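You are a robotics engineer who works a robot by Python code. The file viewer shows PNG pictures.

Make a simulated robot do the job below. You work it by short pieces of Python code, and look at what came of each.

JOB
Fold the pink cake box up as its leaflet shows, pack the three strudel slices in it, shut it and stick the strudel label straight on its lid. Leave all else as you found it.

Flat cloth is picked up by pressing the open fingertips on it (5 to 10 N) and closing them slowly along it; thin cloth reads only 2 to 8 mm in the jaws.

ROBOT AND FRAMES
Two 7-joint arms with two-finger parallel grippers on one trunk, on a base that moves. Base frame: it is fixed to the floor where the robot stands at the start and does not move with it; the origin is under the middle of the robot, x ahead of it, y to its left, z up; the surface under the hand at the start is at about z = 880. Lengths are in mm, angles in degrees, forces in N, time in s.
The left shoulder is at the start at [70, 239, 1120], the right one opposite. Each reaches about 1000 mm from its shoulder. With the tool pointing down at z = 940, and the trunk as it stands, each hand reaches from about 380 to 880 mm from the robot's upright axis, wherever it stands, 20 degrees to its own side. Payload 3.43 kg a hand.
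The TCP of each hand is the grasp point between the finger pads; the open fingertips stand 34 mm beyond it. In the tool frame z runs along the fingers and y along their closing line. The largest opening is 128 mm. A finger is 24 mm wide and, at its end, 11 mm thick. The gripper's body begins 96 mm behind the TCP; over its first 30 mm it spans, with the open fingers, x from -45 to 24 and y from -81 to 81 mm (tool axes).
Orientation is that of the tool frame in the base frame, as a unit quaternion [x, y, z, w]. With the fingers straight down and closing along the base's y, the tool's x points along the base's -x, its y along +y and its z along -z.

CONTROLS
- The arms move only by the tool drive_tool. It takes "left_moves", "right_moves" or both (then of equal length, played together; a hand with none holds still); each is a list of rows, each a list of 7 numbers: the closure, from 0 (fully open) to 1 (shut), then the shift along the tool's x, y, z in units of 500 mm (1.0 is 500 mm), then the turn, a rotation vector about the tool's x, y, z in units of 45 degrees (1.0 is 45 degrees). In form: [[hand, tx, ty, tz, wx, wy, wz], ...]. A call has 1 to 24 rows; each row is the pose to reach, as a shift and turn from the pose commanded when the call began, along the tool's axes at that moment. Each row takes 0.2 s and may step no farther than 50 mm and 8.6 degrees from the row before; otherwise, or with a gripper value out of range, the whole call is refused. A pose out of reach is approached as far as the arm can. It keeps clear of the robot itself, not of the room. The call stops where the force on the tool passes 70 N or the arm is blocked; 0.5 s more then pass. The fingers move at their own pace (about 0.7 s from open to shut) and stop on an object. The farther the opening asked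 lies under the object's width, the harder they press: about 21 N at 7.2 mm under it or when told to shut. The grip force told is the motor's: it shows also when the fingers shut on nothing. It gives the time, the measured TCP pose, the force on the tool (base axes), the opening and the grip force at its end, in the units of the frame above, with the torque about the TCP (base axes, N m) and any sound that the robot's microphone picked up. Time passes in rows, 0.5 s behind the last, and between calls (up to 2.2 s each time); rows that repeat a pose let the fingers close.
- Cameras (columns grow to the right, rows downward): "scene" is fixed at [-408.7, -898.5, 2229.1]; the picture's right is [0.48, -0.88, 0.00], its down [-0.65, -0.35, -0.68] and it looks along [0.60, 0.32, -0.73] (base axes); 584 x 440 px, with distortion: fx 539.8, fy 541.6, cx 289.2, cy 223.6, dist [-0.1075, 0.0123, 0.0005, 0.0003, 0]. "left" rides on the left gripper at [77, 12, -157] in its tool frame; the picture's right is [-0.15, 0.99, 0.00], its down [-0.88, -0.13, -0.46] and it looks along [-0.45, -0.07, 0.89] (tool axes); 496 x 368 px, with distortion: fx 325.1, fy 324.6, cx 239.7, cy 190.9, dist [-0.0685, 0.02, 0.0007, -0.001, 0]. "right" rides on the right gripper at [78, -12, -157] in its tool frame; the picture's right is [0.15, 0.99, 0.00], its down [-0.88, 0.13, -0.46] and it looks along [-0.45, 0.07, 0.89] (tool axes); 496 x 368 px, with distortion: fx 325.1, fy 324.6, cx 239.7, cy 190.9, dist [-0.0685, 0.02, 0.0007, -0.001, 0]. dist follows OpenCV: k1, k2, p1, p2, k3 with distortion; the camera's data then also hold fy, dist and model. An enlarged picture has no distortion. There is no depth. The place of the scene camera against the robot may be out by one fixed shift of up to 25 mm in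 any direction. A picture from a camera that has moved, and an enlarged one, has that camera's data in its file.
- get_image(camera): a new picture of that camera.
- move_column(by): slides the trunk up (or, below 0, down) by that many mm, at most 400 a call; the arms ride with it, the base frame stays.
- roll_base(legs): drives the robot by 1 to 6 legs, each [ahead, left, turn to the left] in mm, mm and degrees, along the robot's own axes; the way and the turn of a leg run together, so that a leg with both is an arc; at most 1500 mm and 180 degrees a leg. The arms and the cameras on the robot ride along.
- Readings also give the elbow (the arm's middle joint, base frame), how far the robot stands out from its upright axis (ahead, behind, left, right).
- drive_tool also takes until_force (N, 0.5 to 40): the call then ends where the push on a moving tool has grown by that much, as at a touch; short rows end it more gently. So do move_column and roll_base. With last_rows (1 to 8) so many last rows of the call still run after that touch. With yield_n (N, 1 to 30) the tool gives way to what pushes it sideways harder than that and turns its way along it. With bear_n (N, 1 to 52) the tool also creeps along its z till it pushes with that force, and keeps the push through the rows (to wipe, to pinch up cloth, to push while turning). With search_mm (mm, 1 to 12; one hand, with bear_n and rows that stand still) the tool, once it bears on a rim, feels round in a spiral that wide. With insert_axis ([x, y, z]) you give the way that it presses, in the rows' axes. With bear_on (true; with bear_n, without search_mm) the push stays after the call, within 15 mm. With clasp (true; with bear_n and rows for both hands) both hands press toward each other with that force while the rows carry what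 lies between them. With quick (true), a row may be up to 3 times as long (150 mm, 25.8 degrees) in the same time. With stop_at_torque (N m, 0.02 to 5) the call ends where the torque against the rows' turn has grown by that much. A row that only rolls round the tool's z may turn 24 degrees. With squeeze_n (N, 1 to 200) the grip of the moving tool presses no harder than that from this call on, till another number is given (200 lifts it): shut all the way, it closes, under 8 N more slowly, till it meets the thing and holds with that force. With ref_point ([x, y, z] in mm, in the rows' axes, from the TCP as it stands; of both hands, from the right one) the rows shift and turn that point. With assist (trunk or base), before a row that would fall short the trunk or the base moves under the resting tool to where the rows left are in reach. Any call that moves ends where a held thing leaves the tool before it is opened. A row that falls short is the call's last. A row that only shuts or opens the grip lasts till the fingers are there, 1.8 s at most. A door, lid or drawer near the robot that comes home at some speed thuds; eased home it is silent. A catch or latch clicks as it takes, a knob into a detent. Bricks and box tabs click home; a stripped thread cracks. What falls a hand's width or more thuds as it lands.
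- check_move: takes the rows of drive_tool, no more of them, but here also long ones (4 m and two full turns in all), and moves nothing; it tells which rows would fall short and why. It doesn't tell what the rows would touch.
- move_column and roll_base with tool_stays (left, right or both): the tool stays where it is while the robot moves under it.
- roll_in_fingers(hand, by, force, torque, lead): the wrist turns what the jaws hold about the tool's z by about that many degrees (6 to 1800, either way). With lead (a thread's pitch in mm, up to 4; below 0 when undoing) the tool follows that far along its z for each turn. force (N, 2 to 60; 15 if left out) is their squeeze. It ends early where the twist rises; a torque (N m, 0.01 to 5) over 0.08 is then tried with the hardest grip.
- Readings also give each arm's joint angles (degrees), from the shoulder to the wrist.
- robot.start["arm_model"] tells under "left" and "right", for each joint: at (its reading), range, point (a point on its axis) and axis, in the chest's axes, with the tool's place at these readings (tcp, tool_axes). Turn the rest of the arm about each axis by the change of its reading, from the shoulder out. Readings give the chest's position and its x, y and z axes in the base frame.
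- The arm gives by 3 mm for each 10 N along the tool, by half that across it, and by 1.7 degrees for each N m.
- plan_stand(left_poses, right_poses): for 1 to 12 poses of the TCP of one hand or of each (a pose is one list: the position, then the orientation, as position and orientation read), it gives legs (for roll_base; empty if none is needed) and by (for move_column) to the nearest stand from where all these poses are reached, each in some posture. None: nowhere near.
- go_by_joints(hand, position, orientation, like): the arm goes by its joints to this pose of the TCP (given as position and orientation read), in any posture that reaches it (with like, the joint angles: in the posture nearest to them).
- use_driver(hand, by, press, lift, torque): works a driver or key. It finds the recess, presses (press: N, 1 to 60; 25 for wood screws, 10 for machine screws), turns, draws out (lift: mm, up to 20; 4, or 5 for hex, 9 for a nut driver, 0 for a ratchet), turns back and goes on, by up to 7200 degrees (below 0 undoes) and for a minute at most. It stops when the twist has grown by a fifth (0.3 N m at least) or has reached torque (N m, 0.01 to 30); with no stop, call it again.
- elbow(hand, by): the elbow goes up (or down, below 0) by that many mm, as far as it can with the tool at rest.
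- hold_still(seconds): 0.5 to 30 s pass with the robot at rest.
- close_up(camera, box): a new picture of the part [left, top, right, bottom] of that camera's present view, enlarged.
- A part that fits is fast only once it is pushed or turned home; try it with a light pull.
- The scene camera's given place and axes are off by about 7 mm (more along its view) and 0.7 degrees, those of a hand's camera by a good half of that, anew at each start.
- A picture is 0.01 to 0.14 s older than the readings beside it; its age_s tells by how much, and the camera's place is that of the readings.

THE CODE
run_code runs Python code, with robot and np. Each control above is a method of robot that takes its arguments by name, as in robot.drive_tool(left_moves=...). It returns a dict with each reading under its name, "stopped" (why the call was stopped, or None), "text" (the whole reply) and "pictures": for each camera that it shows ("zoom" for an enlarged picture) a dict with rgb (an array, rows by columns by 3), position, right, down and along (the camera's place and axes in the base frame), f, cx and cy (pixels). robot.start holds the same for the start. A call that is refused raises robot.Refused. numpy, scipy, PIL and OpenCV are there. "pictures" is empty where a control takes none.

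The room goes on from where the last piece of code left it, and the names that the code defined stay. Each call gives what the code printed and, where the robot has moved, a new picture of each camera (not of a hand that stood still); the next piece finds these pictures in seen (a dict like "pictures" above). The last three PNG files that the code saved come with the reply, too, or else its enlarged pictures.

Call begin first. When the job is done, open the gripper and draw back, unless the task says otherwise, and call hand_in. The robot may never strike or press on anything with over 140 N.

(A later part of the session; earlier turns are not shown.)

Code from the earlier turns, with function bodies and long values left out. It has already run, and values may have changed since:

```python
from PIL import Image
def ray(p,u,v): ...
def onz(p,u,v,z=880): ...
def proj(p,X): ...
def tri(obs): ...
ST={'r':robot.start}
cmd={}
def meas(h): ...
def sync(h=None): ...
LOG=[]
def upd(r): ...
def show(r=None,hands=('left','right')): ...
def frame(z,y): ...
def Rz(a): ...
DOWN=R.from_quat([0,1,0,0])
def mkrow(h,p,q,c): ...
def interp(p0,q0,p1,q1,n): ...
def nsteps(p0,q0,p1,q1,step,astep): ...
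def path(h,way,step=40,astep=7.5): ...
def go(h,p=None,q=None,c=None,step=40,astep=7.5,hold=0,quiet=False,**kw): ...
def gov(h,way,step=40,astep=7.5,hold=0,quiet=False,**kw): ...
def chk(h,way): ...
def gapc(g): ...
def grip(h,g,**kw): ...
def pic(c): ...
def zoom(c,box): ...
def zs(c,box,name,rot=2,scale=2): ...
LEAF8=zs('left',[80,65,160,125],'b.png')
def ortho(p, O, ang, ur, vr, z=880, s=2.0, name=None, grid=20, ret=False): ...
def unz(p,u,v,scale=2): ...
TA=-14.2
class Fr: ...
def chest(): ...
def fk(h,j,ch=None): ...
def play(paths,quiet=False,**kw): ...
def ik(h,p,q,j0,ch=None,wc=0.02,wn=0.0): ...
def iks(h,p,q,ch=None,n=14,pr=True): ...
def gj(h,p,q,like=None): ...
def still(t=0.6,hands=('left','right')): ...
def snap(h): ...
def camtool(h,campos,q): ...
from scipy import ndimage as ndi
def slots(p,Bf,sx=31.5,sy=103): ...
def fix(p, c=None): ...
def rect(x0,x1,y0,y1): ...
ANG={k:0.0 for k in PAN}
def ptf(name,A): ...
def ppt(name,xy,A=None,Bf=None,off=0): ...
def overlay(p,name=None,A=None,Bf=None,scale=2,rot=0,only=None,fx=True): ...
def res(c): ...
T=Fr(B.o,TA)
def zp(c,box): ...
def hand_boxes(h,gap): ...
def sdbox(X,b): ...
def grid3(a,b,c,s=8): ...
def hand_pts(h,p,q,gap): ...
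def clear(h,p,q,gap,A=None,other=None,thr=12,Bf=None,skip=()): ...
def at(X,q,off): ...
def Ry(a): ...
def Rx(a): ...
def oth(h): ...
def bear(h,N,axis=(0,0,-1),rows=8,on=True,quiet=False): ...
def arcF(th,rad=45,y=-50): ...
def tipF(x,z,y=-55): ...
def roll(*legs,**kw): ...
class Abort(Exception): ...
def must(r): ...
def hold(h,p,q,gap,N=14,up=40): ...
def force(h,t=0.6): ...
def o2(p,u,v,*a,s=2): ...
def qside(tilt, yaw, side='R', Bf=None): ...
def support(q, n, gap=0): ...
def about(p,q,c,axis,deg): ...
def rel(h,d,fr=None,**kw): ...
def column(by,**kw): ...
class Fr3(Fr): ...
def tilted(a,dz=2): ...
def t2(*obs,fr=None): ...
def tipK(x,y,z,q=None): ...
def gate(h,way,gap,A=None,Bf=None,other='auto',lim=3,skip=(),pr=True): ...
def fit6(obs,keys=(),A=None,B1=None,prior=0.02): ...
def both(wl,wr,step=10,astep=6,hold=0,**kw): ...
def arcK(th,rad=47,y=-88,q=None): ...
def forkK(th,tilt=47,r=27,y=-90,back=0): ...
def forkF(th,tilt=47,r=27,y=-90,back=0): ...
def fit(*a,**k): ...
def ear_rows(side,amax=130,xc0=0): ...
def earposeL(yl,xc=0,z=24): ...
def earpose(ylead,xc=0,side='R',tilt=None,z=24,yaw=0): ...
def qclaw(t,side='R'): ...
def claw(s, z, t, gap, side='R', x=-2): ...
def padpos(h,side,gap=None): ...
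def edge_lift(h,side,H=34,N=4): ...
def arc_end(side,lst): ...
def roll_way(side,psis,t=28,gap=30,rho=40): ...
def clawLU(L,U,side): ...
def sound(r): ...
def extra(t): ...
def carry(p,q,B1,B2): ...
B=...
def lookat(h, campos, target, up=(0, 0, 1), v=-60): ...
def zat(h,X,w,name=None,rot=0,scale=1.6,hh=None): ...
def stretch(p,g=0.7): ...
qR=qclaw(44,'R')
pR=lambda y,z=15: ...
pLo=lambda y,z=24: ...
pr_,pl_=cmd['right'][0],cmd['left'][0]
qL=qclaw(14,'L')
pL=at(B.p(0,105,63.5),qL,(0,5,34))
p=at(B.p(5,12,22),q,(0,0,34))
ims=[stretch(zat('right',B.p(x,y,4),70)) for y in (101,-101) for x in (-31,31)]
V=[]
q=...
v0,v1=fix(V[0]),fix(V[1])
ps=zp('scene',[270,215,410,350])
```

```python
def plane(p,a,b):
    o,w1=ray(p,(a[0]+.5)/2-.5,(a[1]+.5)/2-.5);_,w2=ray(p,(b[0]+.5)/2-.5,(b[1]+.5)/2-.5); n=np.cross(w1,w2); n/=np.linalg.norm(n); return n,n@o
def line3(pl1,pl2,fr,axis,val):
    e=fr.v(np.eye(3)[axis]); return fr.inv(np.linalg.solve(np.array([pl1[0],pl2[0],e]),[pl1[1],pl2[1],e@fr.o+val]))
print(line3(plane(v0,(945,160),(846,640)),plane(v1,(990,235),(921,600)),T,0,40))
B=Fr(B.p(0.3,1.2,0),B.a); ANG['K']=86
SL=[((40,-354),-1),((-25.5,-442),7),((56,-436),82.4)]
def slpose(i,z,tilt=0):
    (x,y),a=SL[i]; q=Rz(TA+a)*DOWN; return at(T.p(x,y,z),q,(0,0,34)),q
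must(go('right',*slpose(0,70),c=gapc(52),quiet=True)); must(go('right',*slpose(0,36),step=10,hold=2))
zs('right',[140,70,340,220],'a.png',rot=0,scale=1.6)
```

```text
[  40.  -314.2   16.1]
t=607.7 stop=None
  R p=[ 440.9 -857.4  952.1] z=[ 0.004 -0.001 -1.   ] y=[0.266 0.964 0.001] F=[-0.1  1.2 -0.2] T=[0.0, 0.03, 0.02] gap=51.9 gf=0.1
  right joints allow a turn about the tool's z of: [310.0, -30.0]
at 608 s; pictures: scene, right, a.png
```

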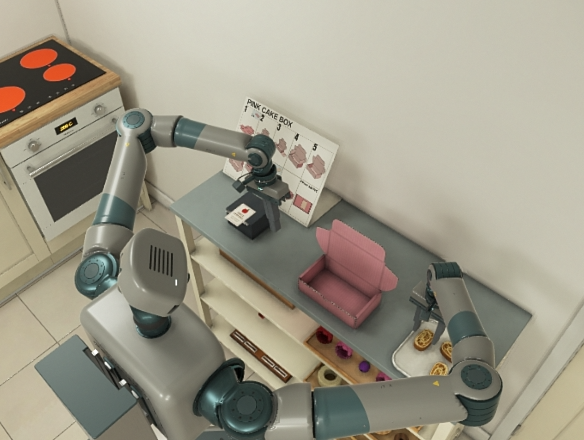

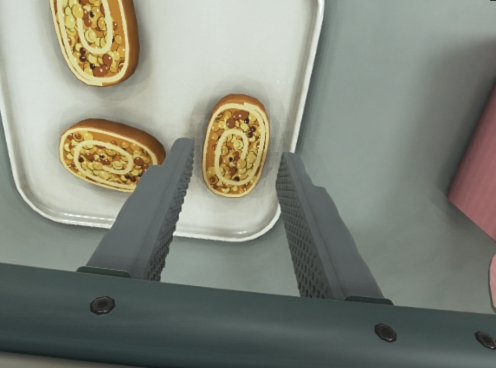

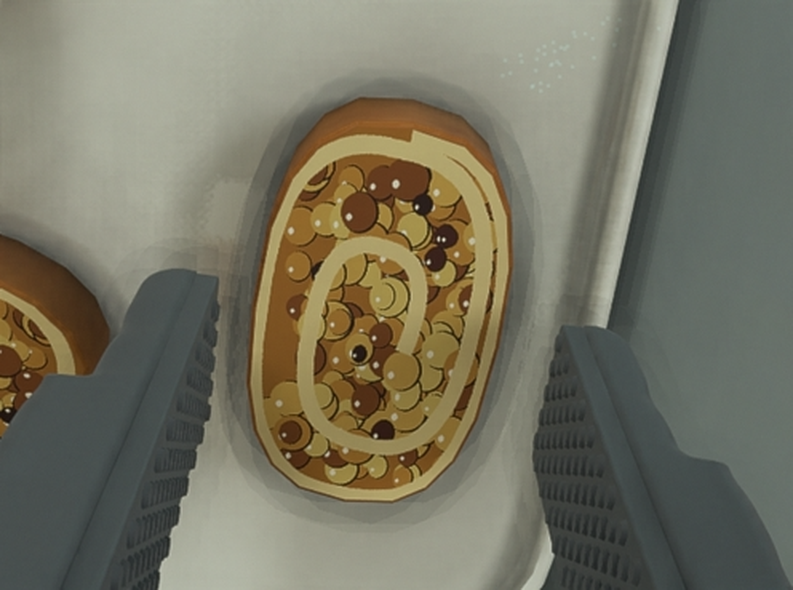

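```python
def slice_fit(p,guess,z=26.4):
    im=ortho(fix(p),T.p(guess[0],guess[1],0),TA,(45,-45),(45,-45),880+z,4,ret=True).astype(int)
    m=(im[:,:,0]-im[:,:,2]>38)&(im[:,:,1]>0.72*im[:,:,0])&(im[:,:,0]>130)
    m=ndi.binary_fill_holes(ndi.binary_closing(m,iterations=5)); lab,n=ndi.label(m); m=lab==lab[180,180]
    vv,uu=np.nonzero(m); X=np.c_[45-(vv+.5)/4,45-(uu+.5)/4]; c=X.mean(0); w,U=np.linalg.eigh(np.cov(X.T)); d=U[:,1]
    a=(np.degrees(np.arctan2(d[1],d[0]))+45)%180-45
    return c+guess,a,np.ptp((X-c)@U,axis=0)
print(slice_fit(snap('right'),SL[0][0]),slice_fit(V[0],SL[0][0]),slice_fit(V[0],SL[2][0]),T.inv(meas('right')[0]))
c,a,_=slice_fit(snap('right'),SL[0][0]); SL[0]=(c+[0,-0.5],a)
must(go('right',*slpose(0,32),c=gapc(48),step=5,hold=2,quiet=True))
r=go('right',*slpose(0,10),step=2,until_force=2.5); print(T.inv(meas('right')[0])-[0,0,34])
zs('right',[140,70,340,220],'a.png',rot=0,scale=1.6)
```

```text
(array([  38.9, -354. ]), np.float64(-3.6518871467238796), array([40.5, 67. ])) (array([  39.2, -354.4]), np.float64(-3.0454835128859656), array([40.4, 65.9])) (array([  55.6, -436.1]), np.float64(79.31463721365444), array([40.4, 66.1])) [  39.9 -350.7   72.1]
t=611.0 stop=None
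  R p=[ 441.7 -859.6  925.1] z=[ 0.004 -0.001 -1.   ] y=[0.312 0.95  0.001] F=[ 0.1 -0.6 -0.6] T=[0.01, 0.01, -0.01] gap=47.9 gf=0.1
  right joints allow a turn about the tool's z of: [300.0, -40.0]
[  41.2 -352.6   11.1]
at 611 s; pictures: scene, right, a.png
```

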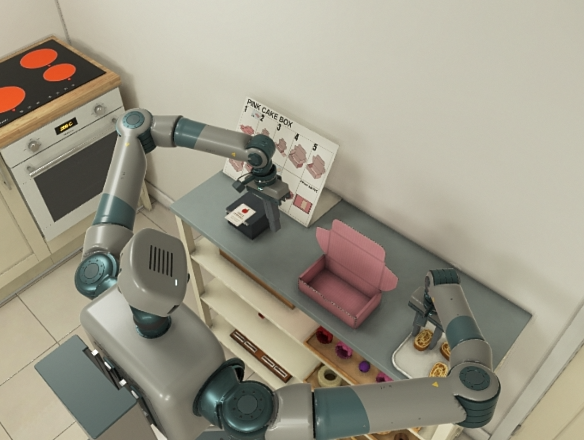

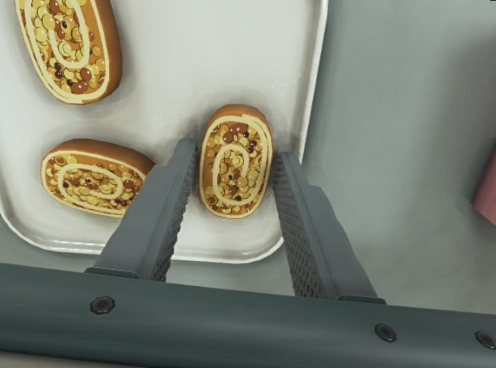

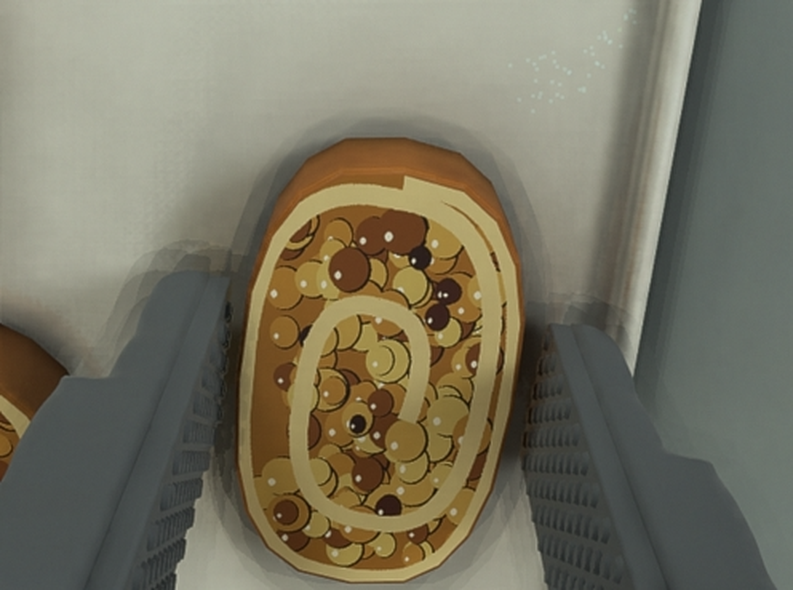

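```python
def grab_lift():
    r=go('right',c=gapc(25),hold=6,squeeze_n=5)
    if not 34<r['right_finger_gap']<46: raise Abort('gap')
    zt=T.inv(meas('right')[0])[2]-34
    must(rel('right',[0,0,25],step=6,quiet=True)); must(rel('right',[0,0,65],step=15,hold=3)); return zt
def boxpose(y,z,x=2):
    q=Rz(B.a)*DOWN; return at(B.p(x,y,z),q,(0,0,34)),q
zt=grab_lift()
must(gov('right',[boxpose(-190,100),boxpose(57,100)],step=22,astep=4,hold=2))
overlay(snap('right'),'a.png')
```

```text
t=613.2 stop=None
  R p=[ 441.4 -859.7  925. ] z=[ 0.002 -0.    -1.   ] y=[0.31  0.951 0.   ] F=[0.5 0.3 0.4] T=[0.0, 0.01, -0.05] gap=36.1 gf=4.2
  right joints allow a turn about the tool's z of: [300.0, -40.0]
t=616.3 stop=None
  R p=[ 439.4 -859.5 1014. ] z=[ 0.  0. -1.] y=[0.31  0.951 0.   ] F=[-0.5 -0.1 -0.1] T=[0.0, -0.01, 0.01] gap=35.5 gf=3.5
  right joints allow a turn about the tool's z of: [300.0, -40.0]
t=621.1 stop=None
  R p=[ 488.7 -523.9 1013.8] z=[ 0.004 -0.    -1.   ] y=[0.238 0.971 0.   ] F=[ 0.5 -0.3 -0.1] T=[0.01, 0.01, -0.01] gap=35.5 gf=3.5
  right joints allow a turn about the tool's z of: [300.0, -60.0]
at 621 s; pictures: scene, right, a.png
```

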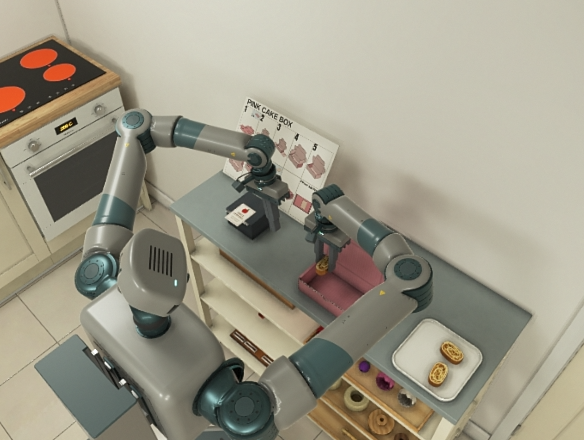

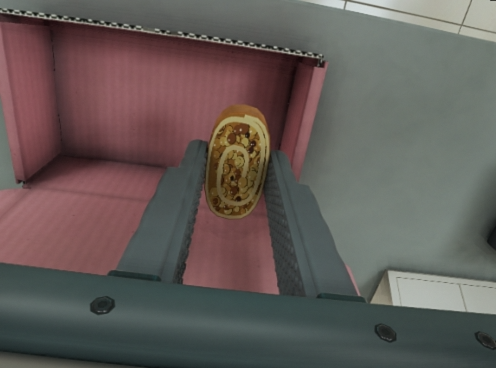

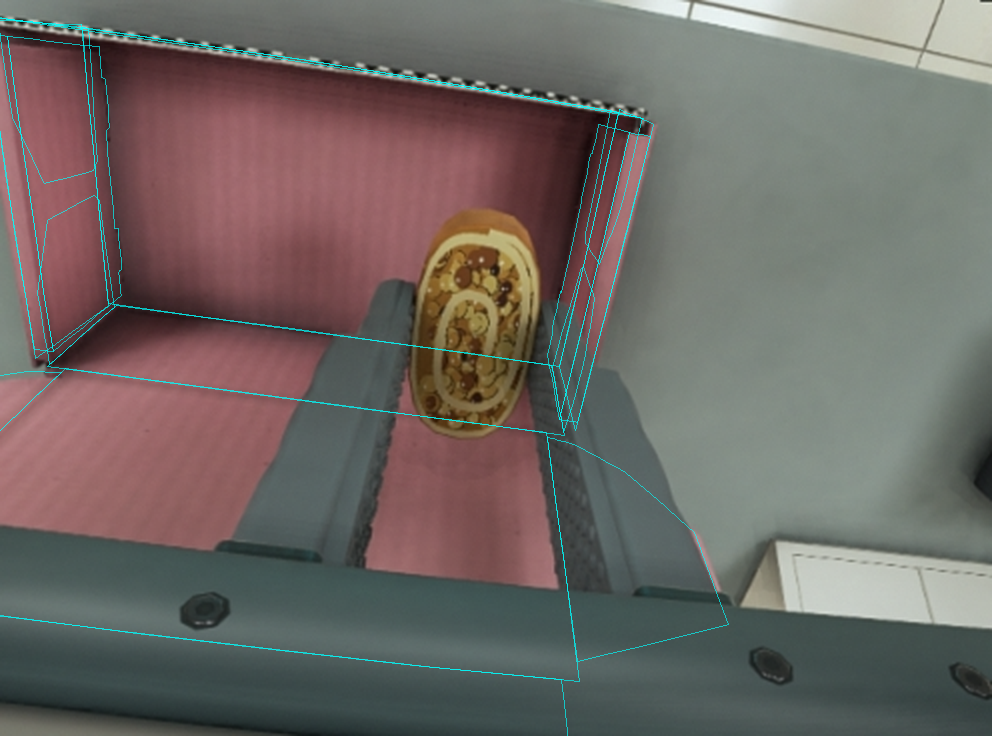

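```python
def put(y,zt,gap=45):
    must(go('right',*boxpose(y,zt+12),step=8,quiet=True))
    r=go('right',*boxpose(y,zt-2),step=1,until_force=1.5,quiet=True); print(extra(r['text']),B.inv(meas('right')[0])-[0,0,34],r['right_ft_force'])
    go('right',c=gapc(gap),hold=4,quiet=True); print(ST['r']['right_finger_gap'])
    must(rel('right',[0,0,22],step=5,quiet=True)); must(go('right',*boxpose(y,100),step=15,quiet=True)); upd(robot.hold_still(seconds=.6))
    p=snap('right'); print(slice_fit(p,T.inv(B.p(2,y,0))[:2],27)); return p
p=put(57,zt)
zat('right',B.p(2,57,20),130,'a.png')
```

```text
[] [ 3.5 58.9 10. ] [0.6, -0.6, -0.2]
45.4
(array([  2.2, -16.7]), np.float64(0.6498747388450568), array([37.6, 65.8]))
at 632 s; pictures: scene, right, a.png
```

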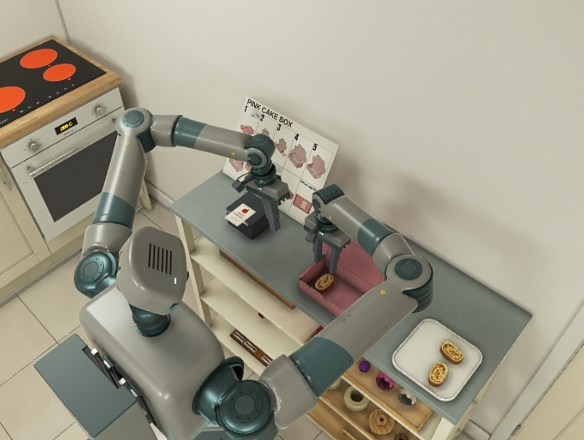

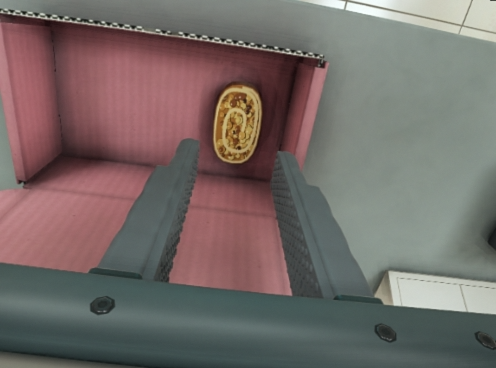

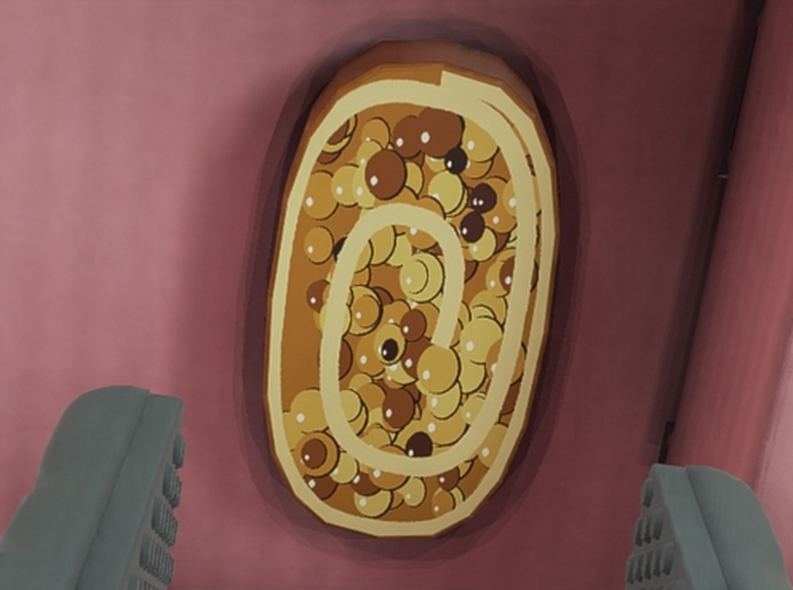

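```python
def approach(i,ztip=8):
    must(gov('right',[boxpose(-190,105),slpose(i,95)],step=35,astep=6,quiet=True))
    must(go('right',*slpose(i,45),c=gapc(52),step=15,hold=3,quiet=True))
    c,a,sz=slice_fit(snap('right'),SL[i][0]); print(c,a,sz)
    if abs(sz[1]-66)<3 and abs(sz[0]-40.5)<3 and np.linalg.norm(c-SL[i][0])<4:
        SL[i]=(c,a if abs(a-SL[i][1])<10 else SL[i][1])
    p,q=slpose(i,34); must(go('right',p,q,step=5,hold=2,quiet=True))
    err=meas('right')[0]-p; err[2]=0
    p,q=slpose(i,ztip); r=must(go('right',p-err,q,step=2,until_force=2.5,quiet=True)); print(T.inv(meas('right')[0])-[0,0,34])
approach(1)
for g in (43,40,39,38.3):
    r=go('right',c=gapc(g),hold=4,quiet=True,squeeze_n=3); print(g,r['right_finger_gap'],r['right_grasp_force'])
    if r['right_grasp_force']>1.2: break
zs('right',[140,70,340,220],'a.png',rot=0,scale=1.6)
```

```text
[ -26.7 -441.7] 8.467730316315283 [41.7 69.9]
[ -25.3 -441.3    8.2]
43 42.6 0.0
t=644.3 stop=stopped in row 4 (right hand): the held thing left the tool; the commanded pose is now the measured one
  R p=[ 357.2 -929.   922.8] z=[ 0.004 -0.    -1.   ] y=[0.13  0.992 0.   ] F=[-0.4 -0.7  0.1] T=[0.01, 0.03, 0.0] gap=43.2 gf=0.1
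  right joints allow a turn about the tool's z of: [320.0, -20.0] | stopped in row 4 (right hand): the held thing left the tool; the commanded pose is now the measured one
40 43.2 0.1
t=645.4 stop=stopped in row 3 (right hand): the held thing left the tool; the commanded pose is now the measured one
  R p=[ 357.5 -929.1  923.2] z=[ 0.002  0.002 -1.   ] y=[0.13  0.992 0.002] F=[-0.2  0.   0.7] T=[0.0, 0.01, 0.01] gap=39.9 gf=1.9
  right joints allow a turn about the tool's z of: [320.0, -20.0] | stopped in row 3 (right hand): the held thing left the tool; the commanded pose is now the measured one
39 39.9 1.9
at 645 s; pictures: scene, right, a.png
```

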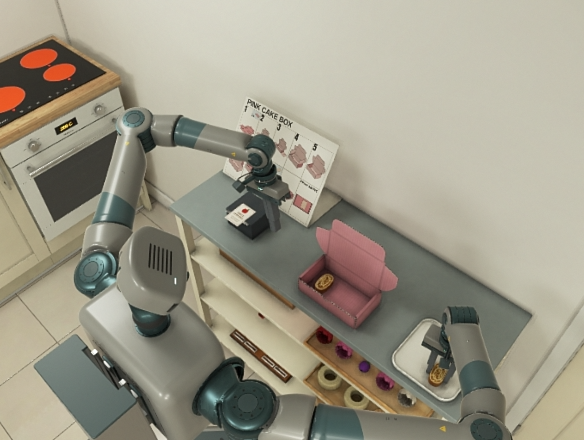

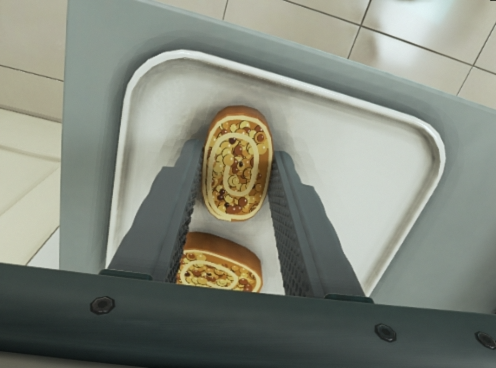

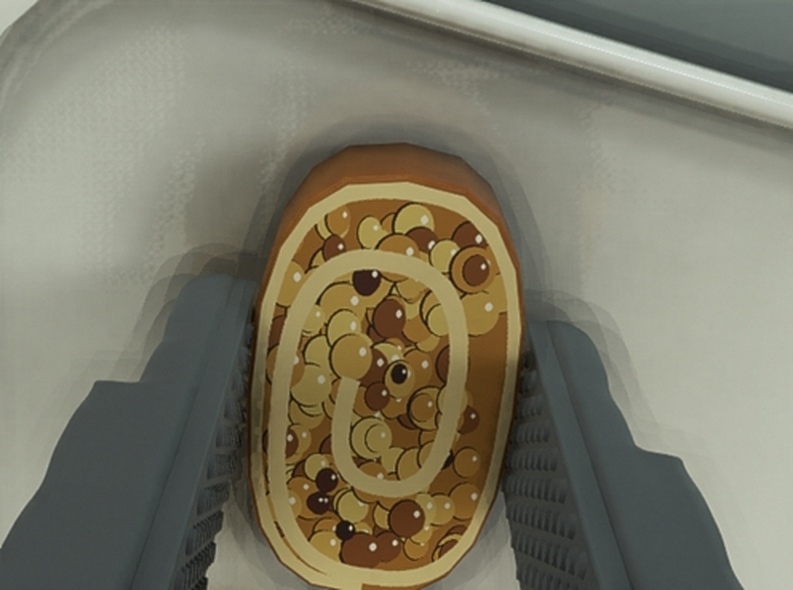

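```python
def sig(p): return p['rgb'][100:225,212:265].astype(float)
def lift_check():
    zt=T.inv(meas('right')[0])[2]-34; s0=sig(snap('right'))
    must(rel('right',[0,0,12],step=3,hold=4,quiet=True)); s1=sig(snap('right')); d=np.abs(s1/s1.mean()-s0/s0.mean()).mean(); print('change',round(d,3),ST['r']['right_finger_gap'],ST['r']['right_grasp_force'])
    if d>0.13 or ST['r']['right_grasp_force']<0.6: raise Abort('slip')
    must(rel('right',[0,0,80],step=12,quiet=True)); return zt
zt=lift_check()
must(gov('right',[boxpose(-190,100),boxpose(-1,100)],step=20,astep=4,hold=1))
zs('right',[140,70,340,220],'a.png',rot=0,scale=1.6)
p=put(-1,zt+0.5)
zat('right',B.p(2,28,20),170,'b.png'); print(slice_fit(p,np.array([2.2,-16.7]),27))
```

```text
change 0.048 39.2 0.8
t=654.3 stop=None
  R p=[ 468.8 -582.9 1012.2] z=[ 0.002 -0.    -1.   ] y=[0.238 0.971 0.   ] F=[ 0.3 -0.1 -0.5] T=[0.0, -0.04, -0.03] gap=39.2 gf=1.1
  right joints allow a turn about the tool's z of: [280.0, -60.0]
[] [ 0.2 -2.4  8.4] [-0.3, -0.3, -0.6]
45.4
(array([ -0.9, -78. ]), np.float64(2.5779149273302266), array([39.8, 65.8]))
(array([ -1.1, -16.5]), np.float64(12.034761643227625), array([41.7, 64.9]))
at 665 s; pictures: scene, right, a.png, b.png
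```

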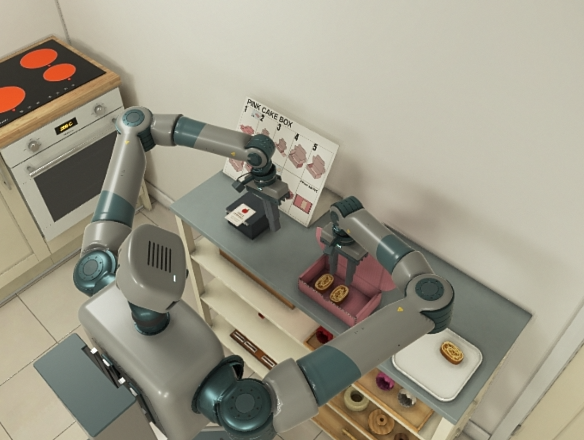

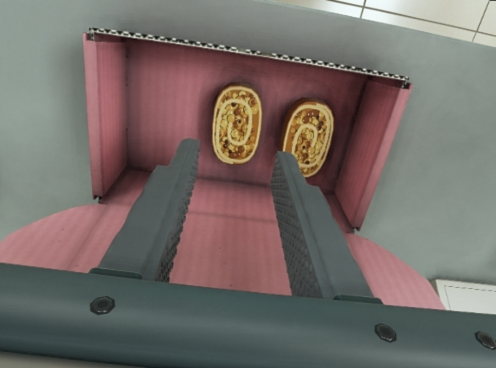

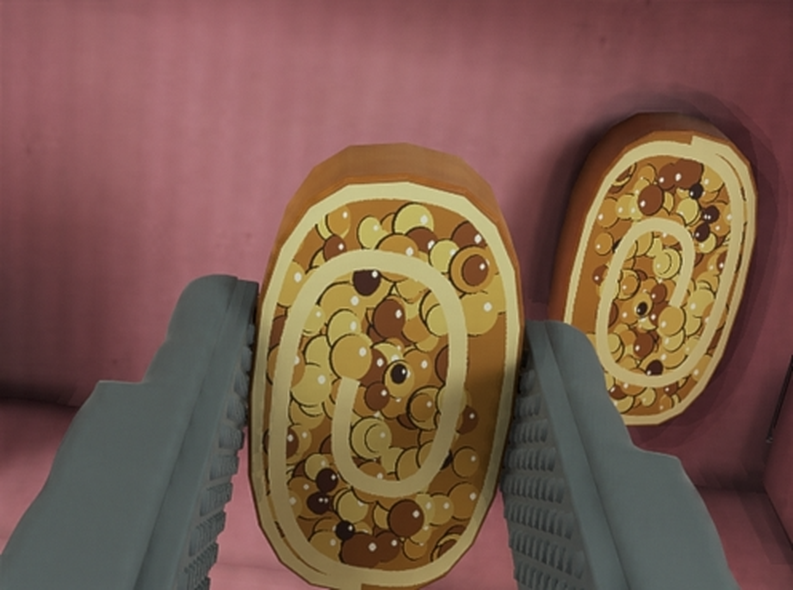

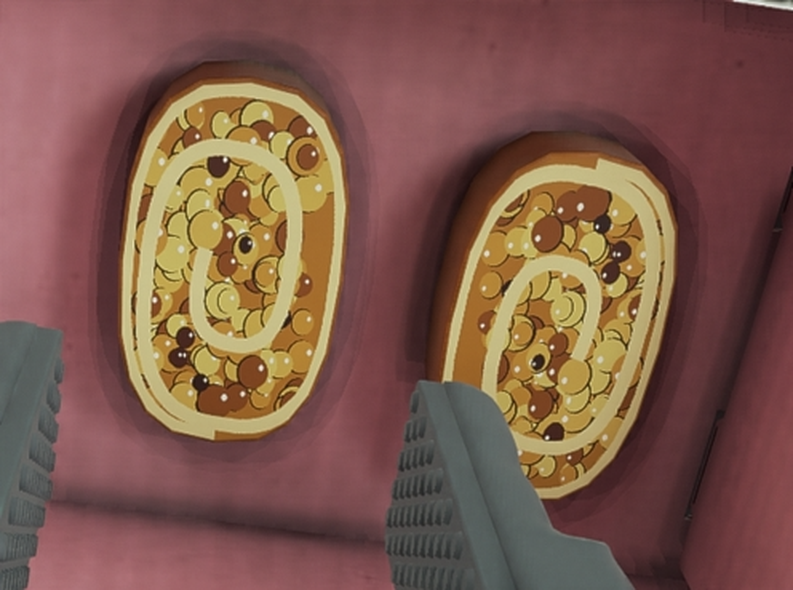

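```python
SL[2]=(np.array([55.6,-436.1]),79.5-180)
print(chk('right',[boxpose(-190,105),(slpose(2,95)[0],Rz(TA-50)*DOWN),slpose(2,95),slpose(2,8)])['text'])
def approach(i,ztip=8):
    must(gov('right',[boxpose(-190,105),(slpose(i,110)[0],Rz(TA+SL[i][1]/2)*DOWN),slpose(i,100)],step=35,astep=6,quiet=True))
    must(go('right',*slpose(i,45),c=gapc(52),step=15,hold=3,quiet=True))
    c,a,sz=slice_fit(snap('right'),SL[i][0]); print(c,a,sz)
    p,q=slpose(i,34); must(go('right',p,q,step=5,hold=2,quiet=True))
    err=meas('right')[0]-p; err[2]=0
    p,q=slpose(i,ztip); r=must(go('right',p-err,q,step=2,until_force=2.5,quiet=True)); print(T.inv(meas('right')[0])-[0,0,34])
approach(2)
r=go('right',c=gapc(44),hold=3,quiet=True,squeeze_n=3)
r=go('right',c=gapc(39),hold=5,quiet=True); print(r['right_finger_gap'],r['right_grasp_force'])
zs('right',[140,70,340,220],'a.png',rot=0,scale=1.6)
```

```text
every row is in reach
every row is in reach
[  53.5 -435.9] 80.8413382083529 [41.3 67. ]
[  56.4 -434.7    8.6]
t=680.0 stop=stopped in row 6 (right hand): the held thing left the tool; the commanded pose is now the measured one
  R p=[ 436.6 -943.   922.6] z=[ 0.001 -0.002 -1.   ] y=[ 0.911 -0.413  0.002] F=[-0.3 -0.5  1.3] T=[-0.01, -0.01, -0.01] gap=39.0 gf=0.8
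  right joints allow a turn about the tool's z of: [220.0, -120.0] | stopped in row 6 (right hand): the held thing left the tool; the commanded pose is now the measured one
39.0 0.8
at 680 s; pictures: scene, right, a.png
```

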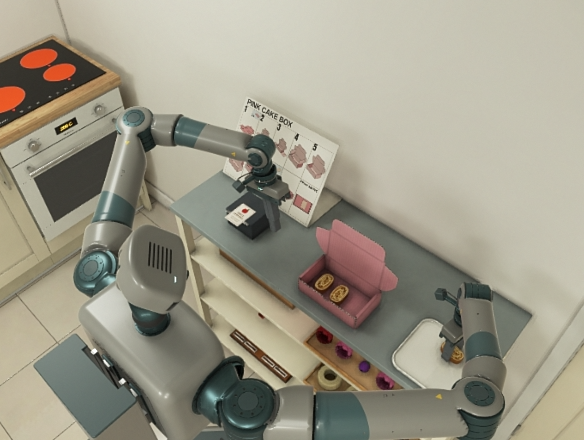

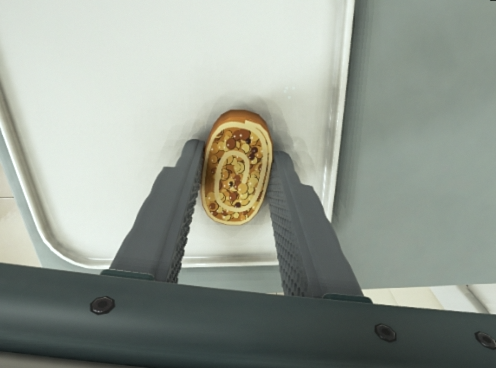

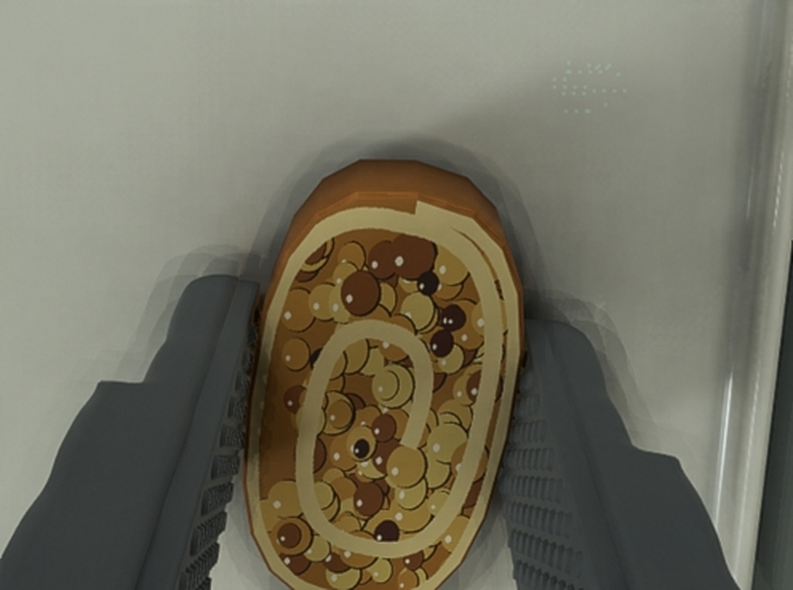

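```python
r=go('right',c=gapc(43),hold=3,quiet=True)
r=go('right',c=gapc(38.2),hold=5,quiet=True); r=upd(robot.hold_still(seconds=.6)); print(r['right_finger_gap'],r['right_grasp_force'])
zt=T.inv(meas('right')[0])[2]-34; s0=sig(snap('right'))
must(rel('right',[0,0,12],step=3,hold=4,quiet=True)); s1=sig(snap('right')); d=np.abs(s1/s1.mean()-s0/s0.mean()).mean(); print('change',round(d,3),ST['r']['right_finger_gap'],ST['r']['right_grasp_force'])
if d<0.13 and ST['r']['right_grasp_force']>0.6:
    must(rel('right',[0,0,25],step=8,quiet=True))
    must(go('right',at(T.p(20,-410,48),Rz(B.a)*DOWN,(0,0,34)),Rz(B.a)*DOWN,step=10,astep=4,quiet=True))
    must(gov('right',[boxpose(-190,100),boxpose(-59.5,100)],step=18,astep=4,hold=1))
    zs('right',[140,70,340,220],'a.png',rot=0,scale=1.6)
```

```text
38.7 2.2
change 0.04 38.7 1.2
t=696.6 stop=None
  R p=[ 461.3 -637.9 1013.2] z=[ 0.002  0.004 -1.   ] y=[0.242 0.97  0.004] F=[-0.1  0.5 -0.4] T=[0.01, 0.0, 0.03] gap=38.7 gf=1.2
  right joints allow a turn about the tool's z of: [280.0, -60.0]
at 697 s; pictures: scene, right, a.png
```

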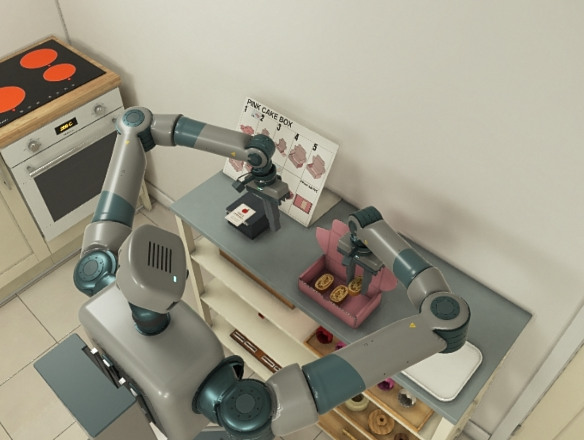

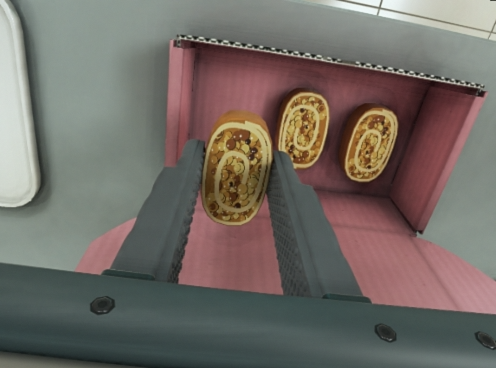

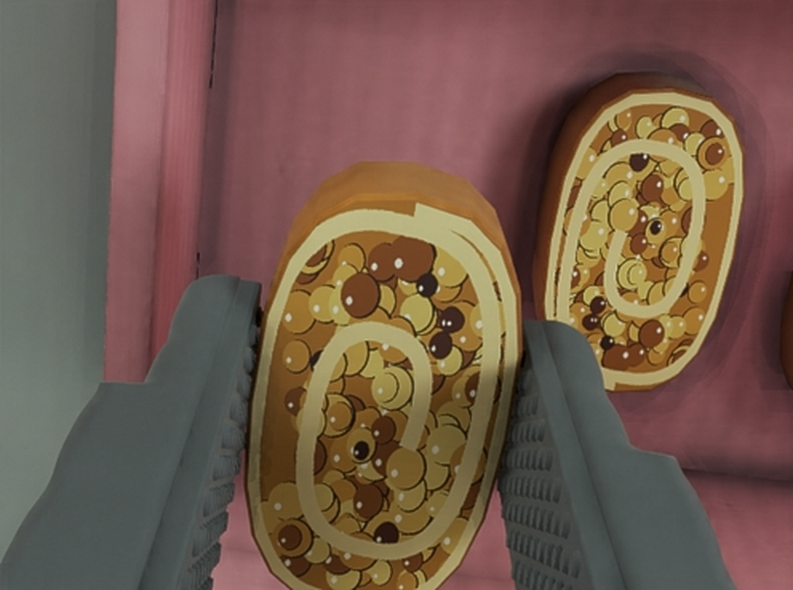

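```python
must(go('right',*boxpose(-59.5,45),step=8,until_force=2.5,quiet=True)); print(B.inv(meas('right')[0])-[0,0,34])
p=put(-59.5,zt+0.5,gap=43.5)
must(go('right',*boxpose(5,130,-10),c=0,step=20,quiet=True)); upd(robot.hold_still(seconds=.6))
pr=snap('right')
for y in (58,-3,-60): print(slice_fit(pr,T.inv(B.p(2,y,0))[:2],27))
ortho(fix(pr),B.o,B.a,(125,-125),(75,-75),907,4,'a.png',grid=20)
```

```text
[  1.8 -58.8  45.4]
[] [  2.9 -59.1   6.6] [-0.2, -0.4, -0.4]
43.6
(array([   5.6, -134.9]), np.float64(-0.5657484272421982), array([38.8, 65.8]))
(array([  2.6, -17.8]), np.float64(0.9402505792064062), array([39.6, 65.5]))
(array([ -0.5, -77.9]), np.float64(2.6768291997230165), array([40.2, 65.6]))
(array([   5.7, -133.6]), np.float64(-0.6085855725869465), array([39. , 65.3]))
at 710 s; pictures: scene, right, a.png
```

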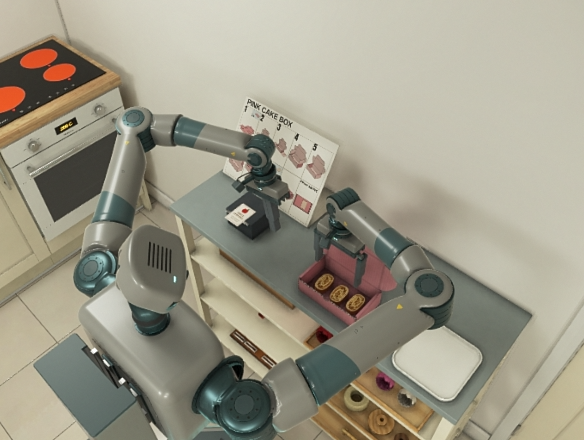

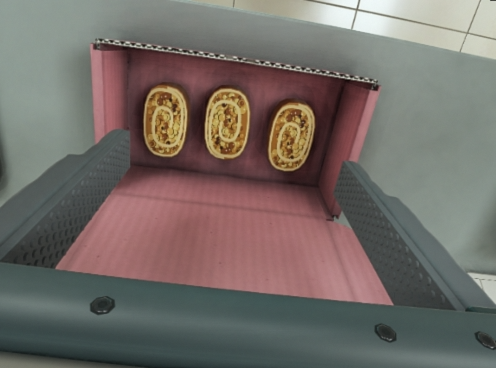

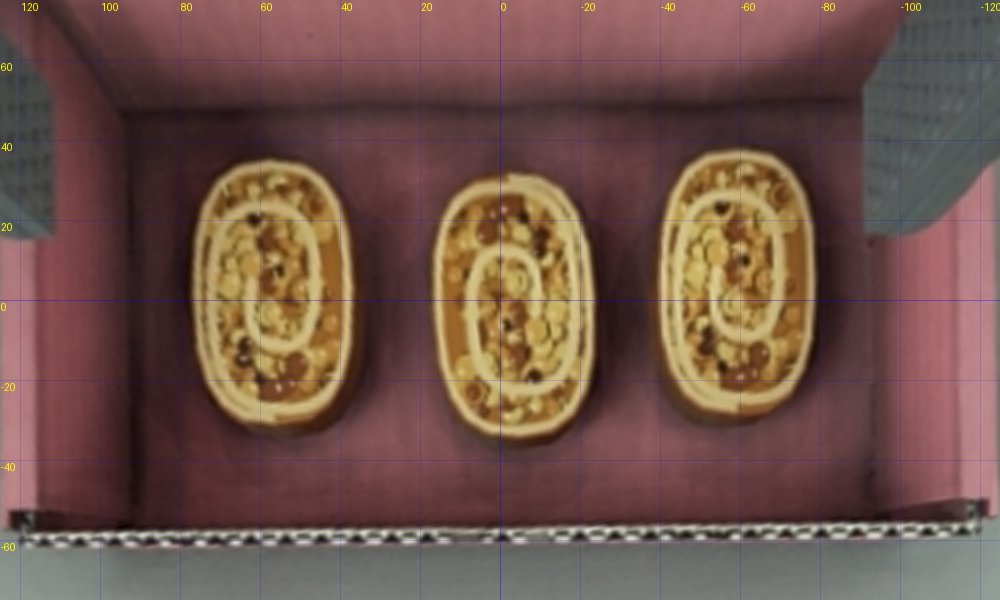

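```python
must(go('right',B.p(-60,-200,200),qclaw(0),squeeze_n=200,quiet=True))
must(go('left',B.p(-80,250,300),qclaw(0,'L'),quiet=True))
roll([0,-100,0])
qG=qside(70,0)
def holdG(y,z=15,x=0,yaw=0):
    q=qside(70,yaw); return at(B.p(x,y,z),q,(0,0,34)),q
W=[(B.p(-20,-230,170),qside(30,0)),holdG(-150,90),holdG(-135,24)]
if gate('right',W,128,lim=5):
    must(gov('right',W[:2],astep=6,quiet=True)); must(go('right',*W[2],step=10,hold=3,quiet=True))
pr=snap('right'); overlay(pr,'a.png'); print(ST['r']['right_joint angles'])
ps=zp('scene',[270,215,410,350]); overlay(ps,'b.png')
```

```text
t=715.3 stop=None
  L p=[ 431.4 -409.4 1175.3] z=[-0.002  0.002 -1.   ] y=[0.24  0.971 0.002] F=[-0.1  0.4  0.2] T=[0.03, -0.01, 0.03] gap=0.2 gf=16.7
  R p=[ 340.7 -855.1 1079.4] z=[-0.002  0.002 -1.   ] y=[0.242 0.97  0.002] F=[-0.6  0.2  0.5] T=[0.0, -0.04, 0.06] gap=128.3 gf=0.0
[-131.1, -479.8, -14.0]
  0 []
  1 ['dR/tip+ 3']
  2 ['tray/body -4', 'tray/fin- 13']
every row is in reach
[102.7, 48.4, -96.2, 113.5, -81.0, 89.5, -115.6]
at 715 s; pictures: scene, right, left, a.png, b.png
```

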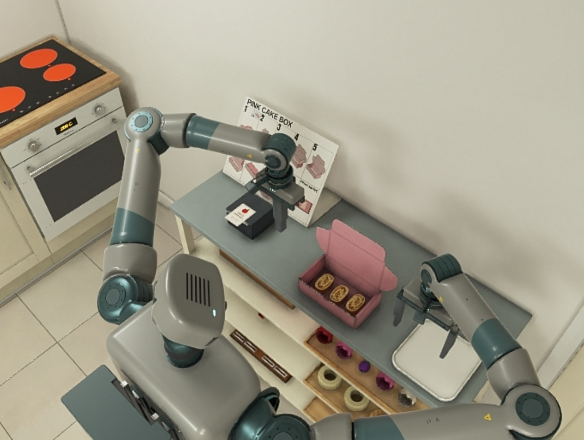

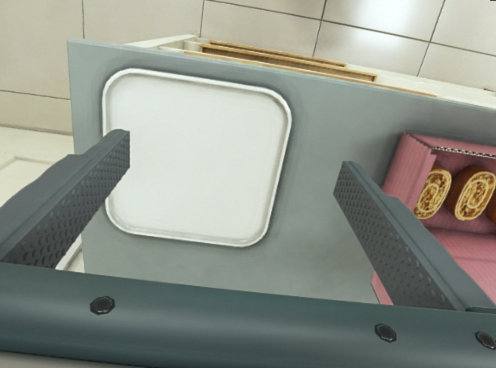

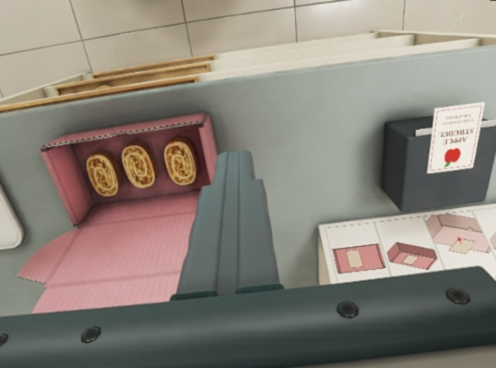

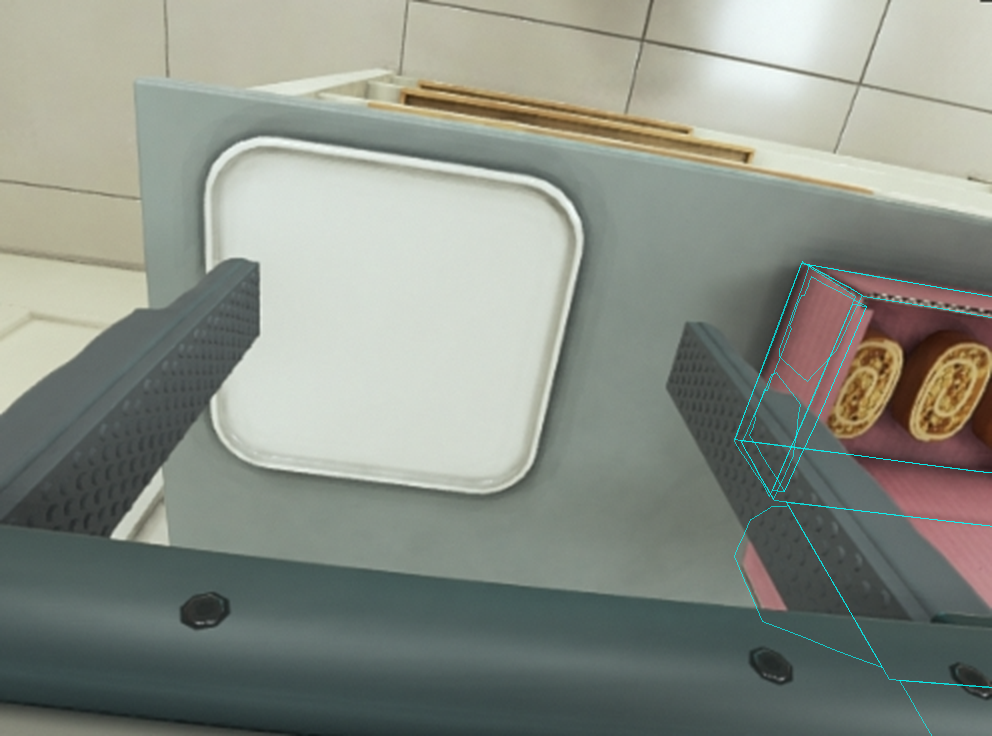

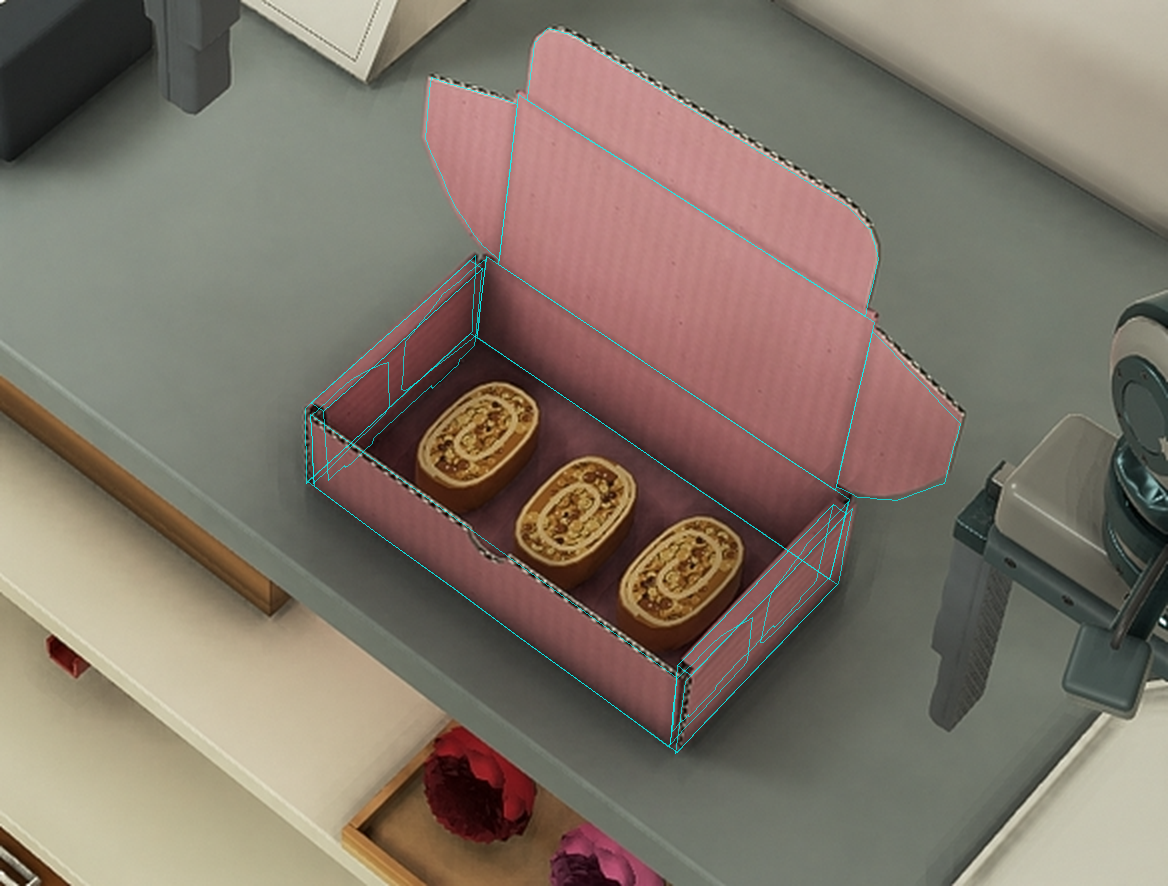

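```python
from PIL import Image
p=zp('scene',[270,215,410,350])
overlay(p,'ov.png')
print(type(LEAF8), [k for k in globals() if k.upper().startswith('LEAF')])
Image.fromarray(LEAF8['rgb']).resize((992,736)).save('leaf8.png') if isinstance(LEAF8,dict) else None
s=robot.get_image(camera='scene')['pictures']['scene']
Image.fromarray(s['rgb']).resize((1168,880)).save('sc.png')
```

```text
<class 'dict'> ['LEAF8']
at 715 s; pictures: ov.png, leaf8.png, sc.png
```

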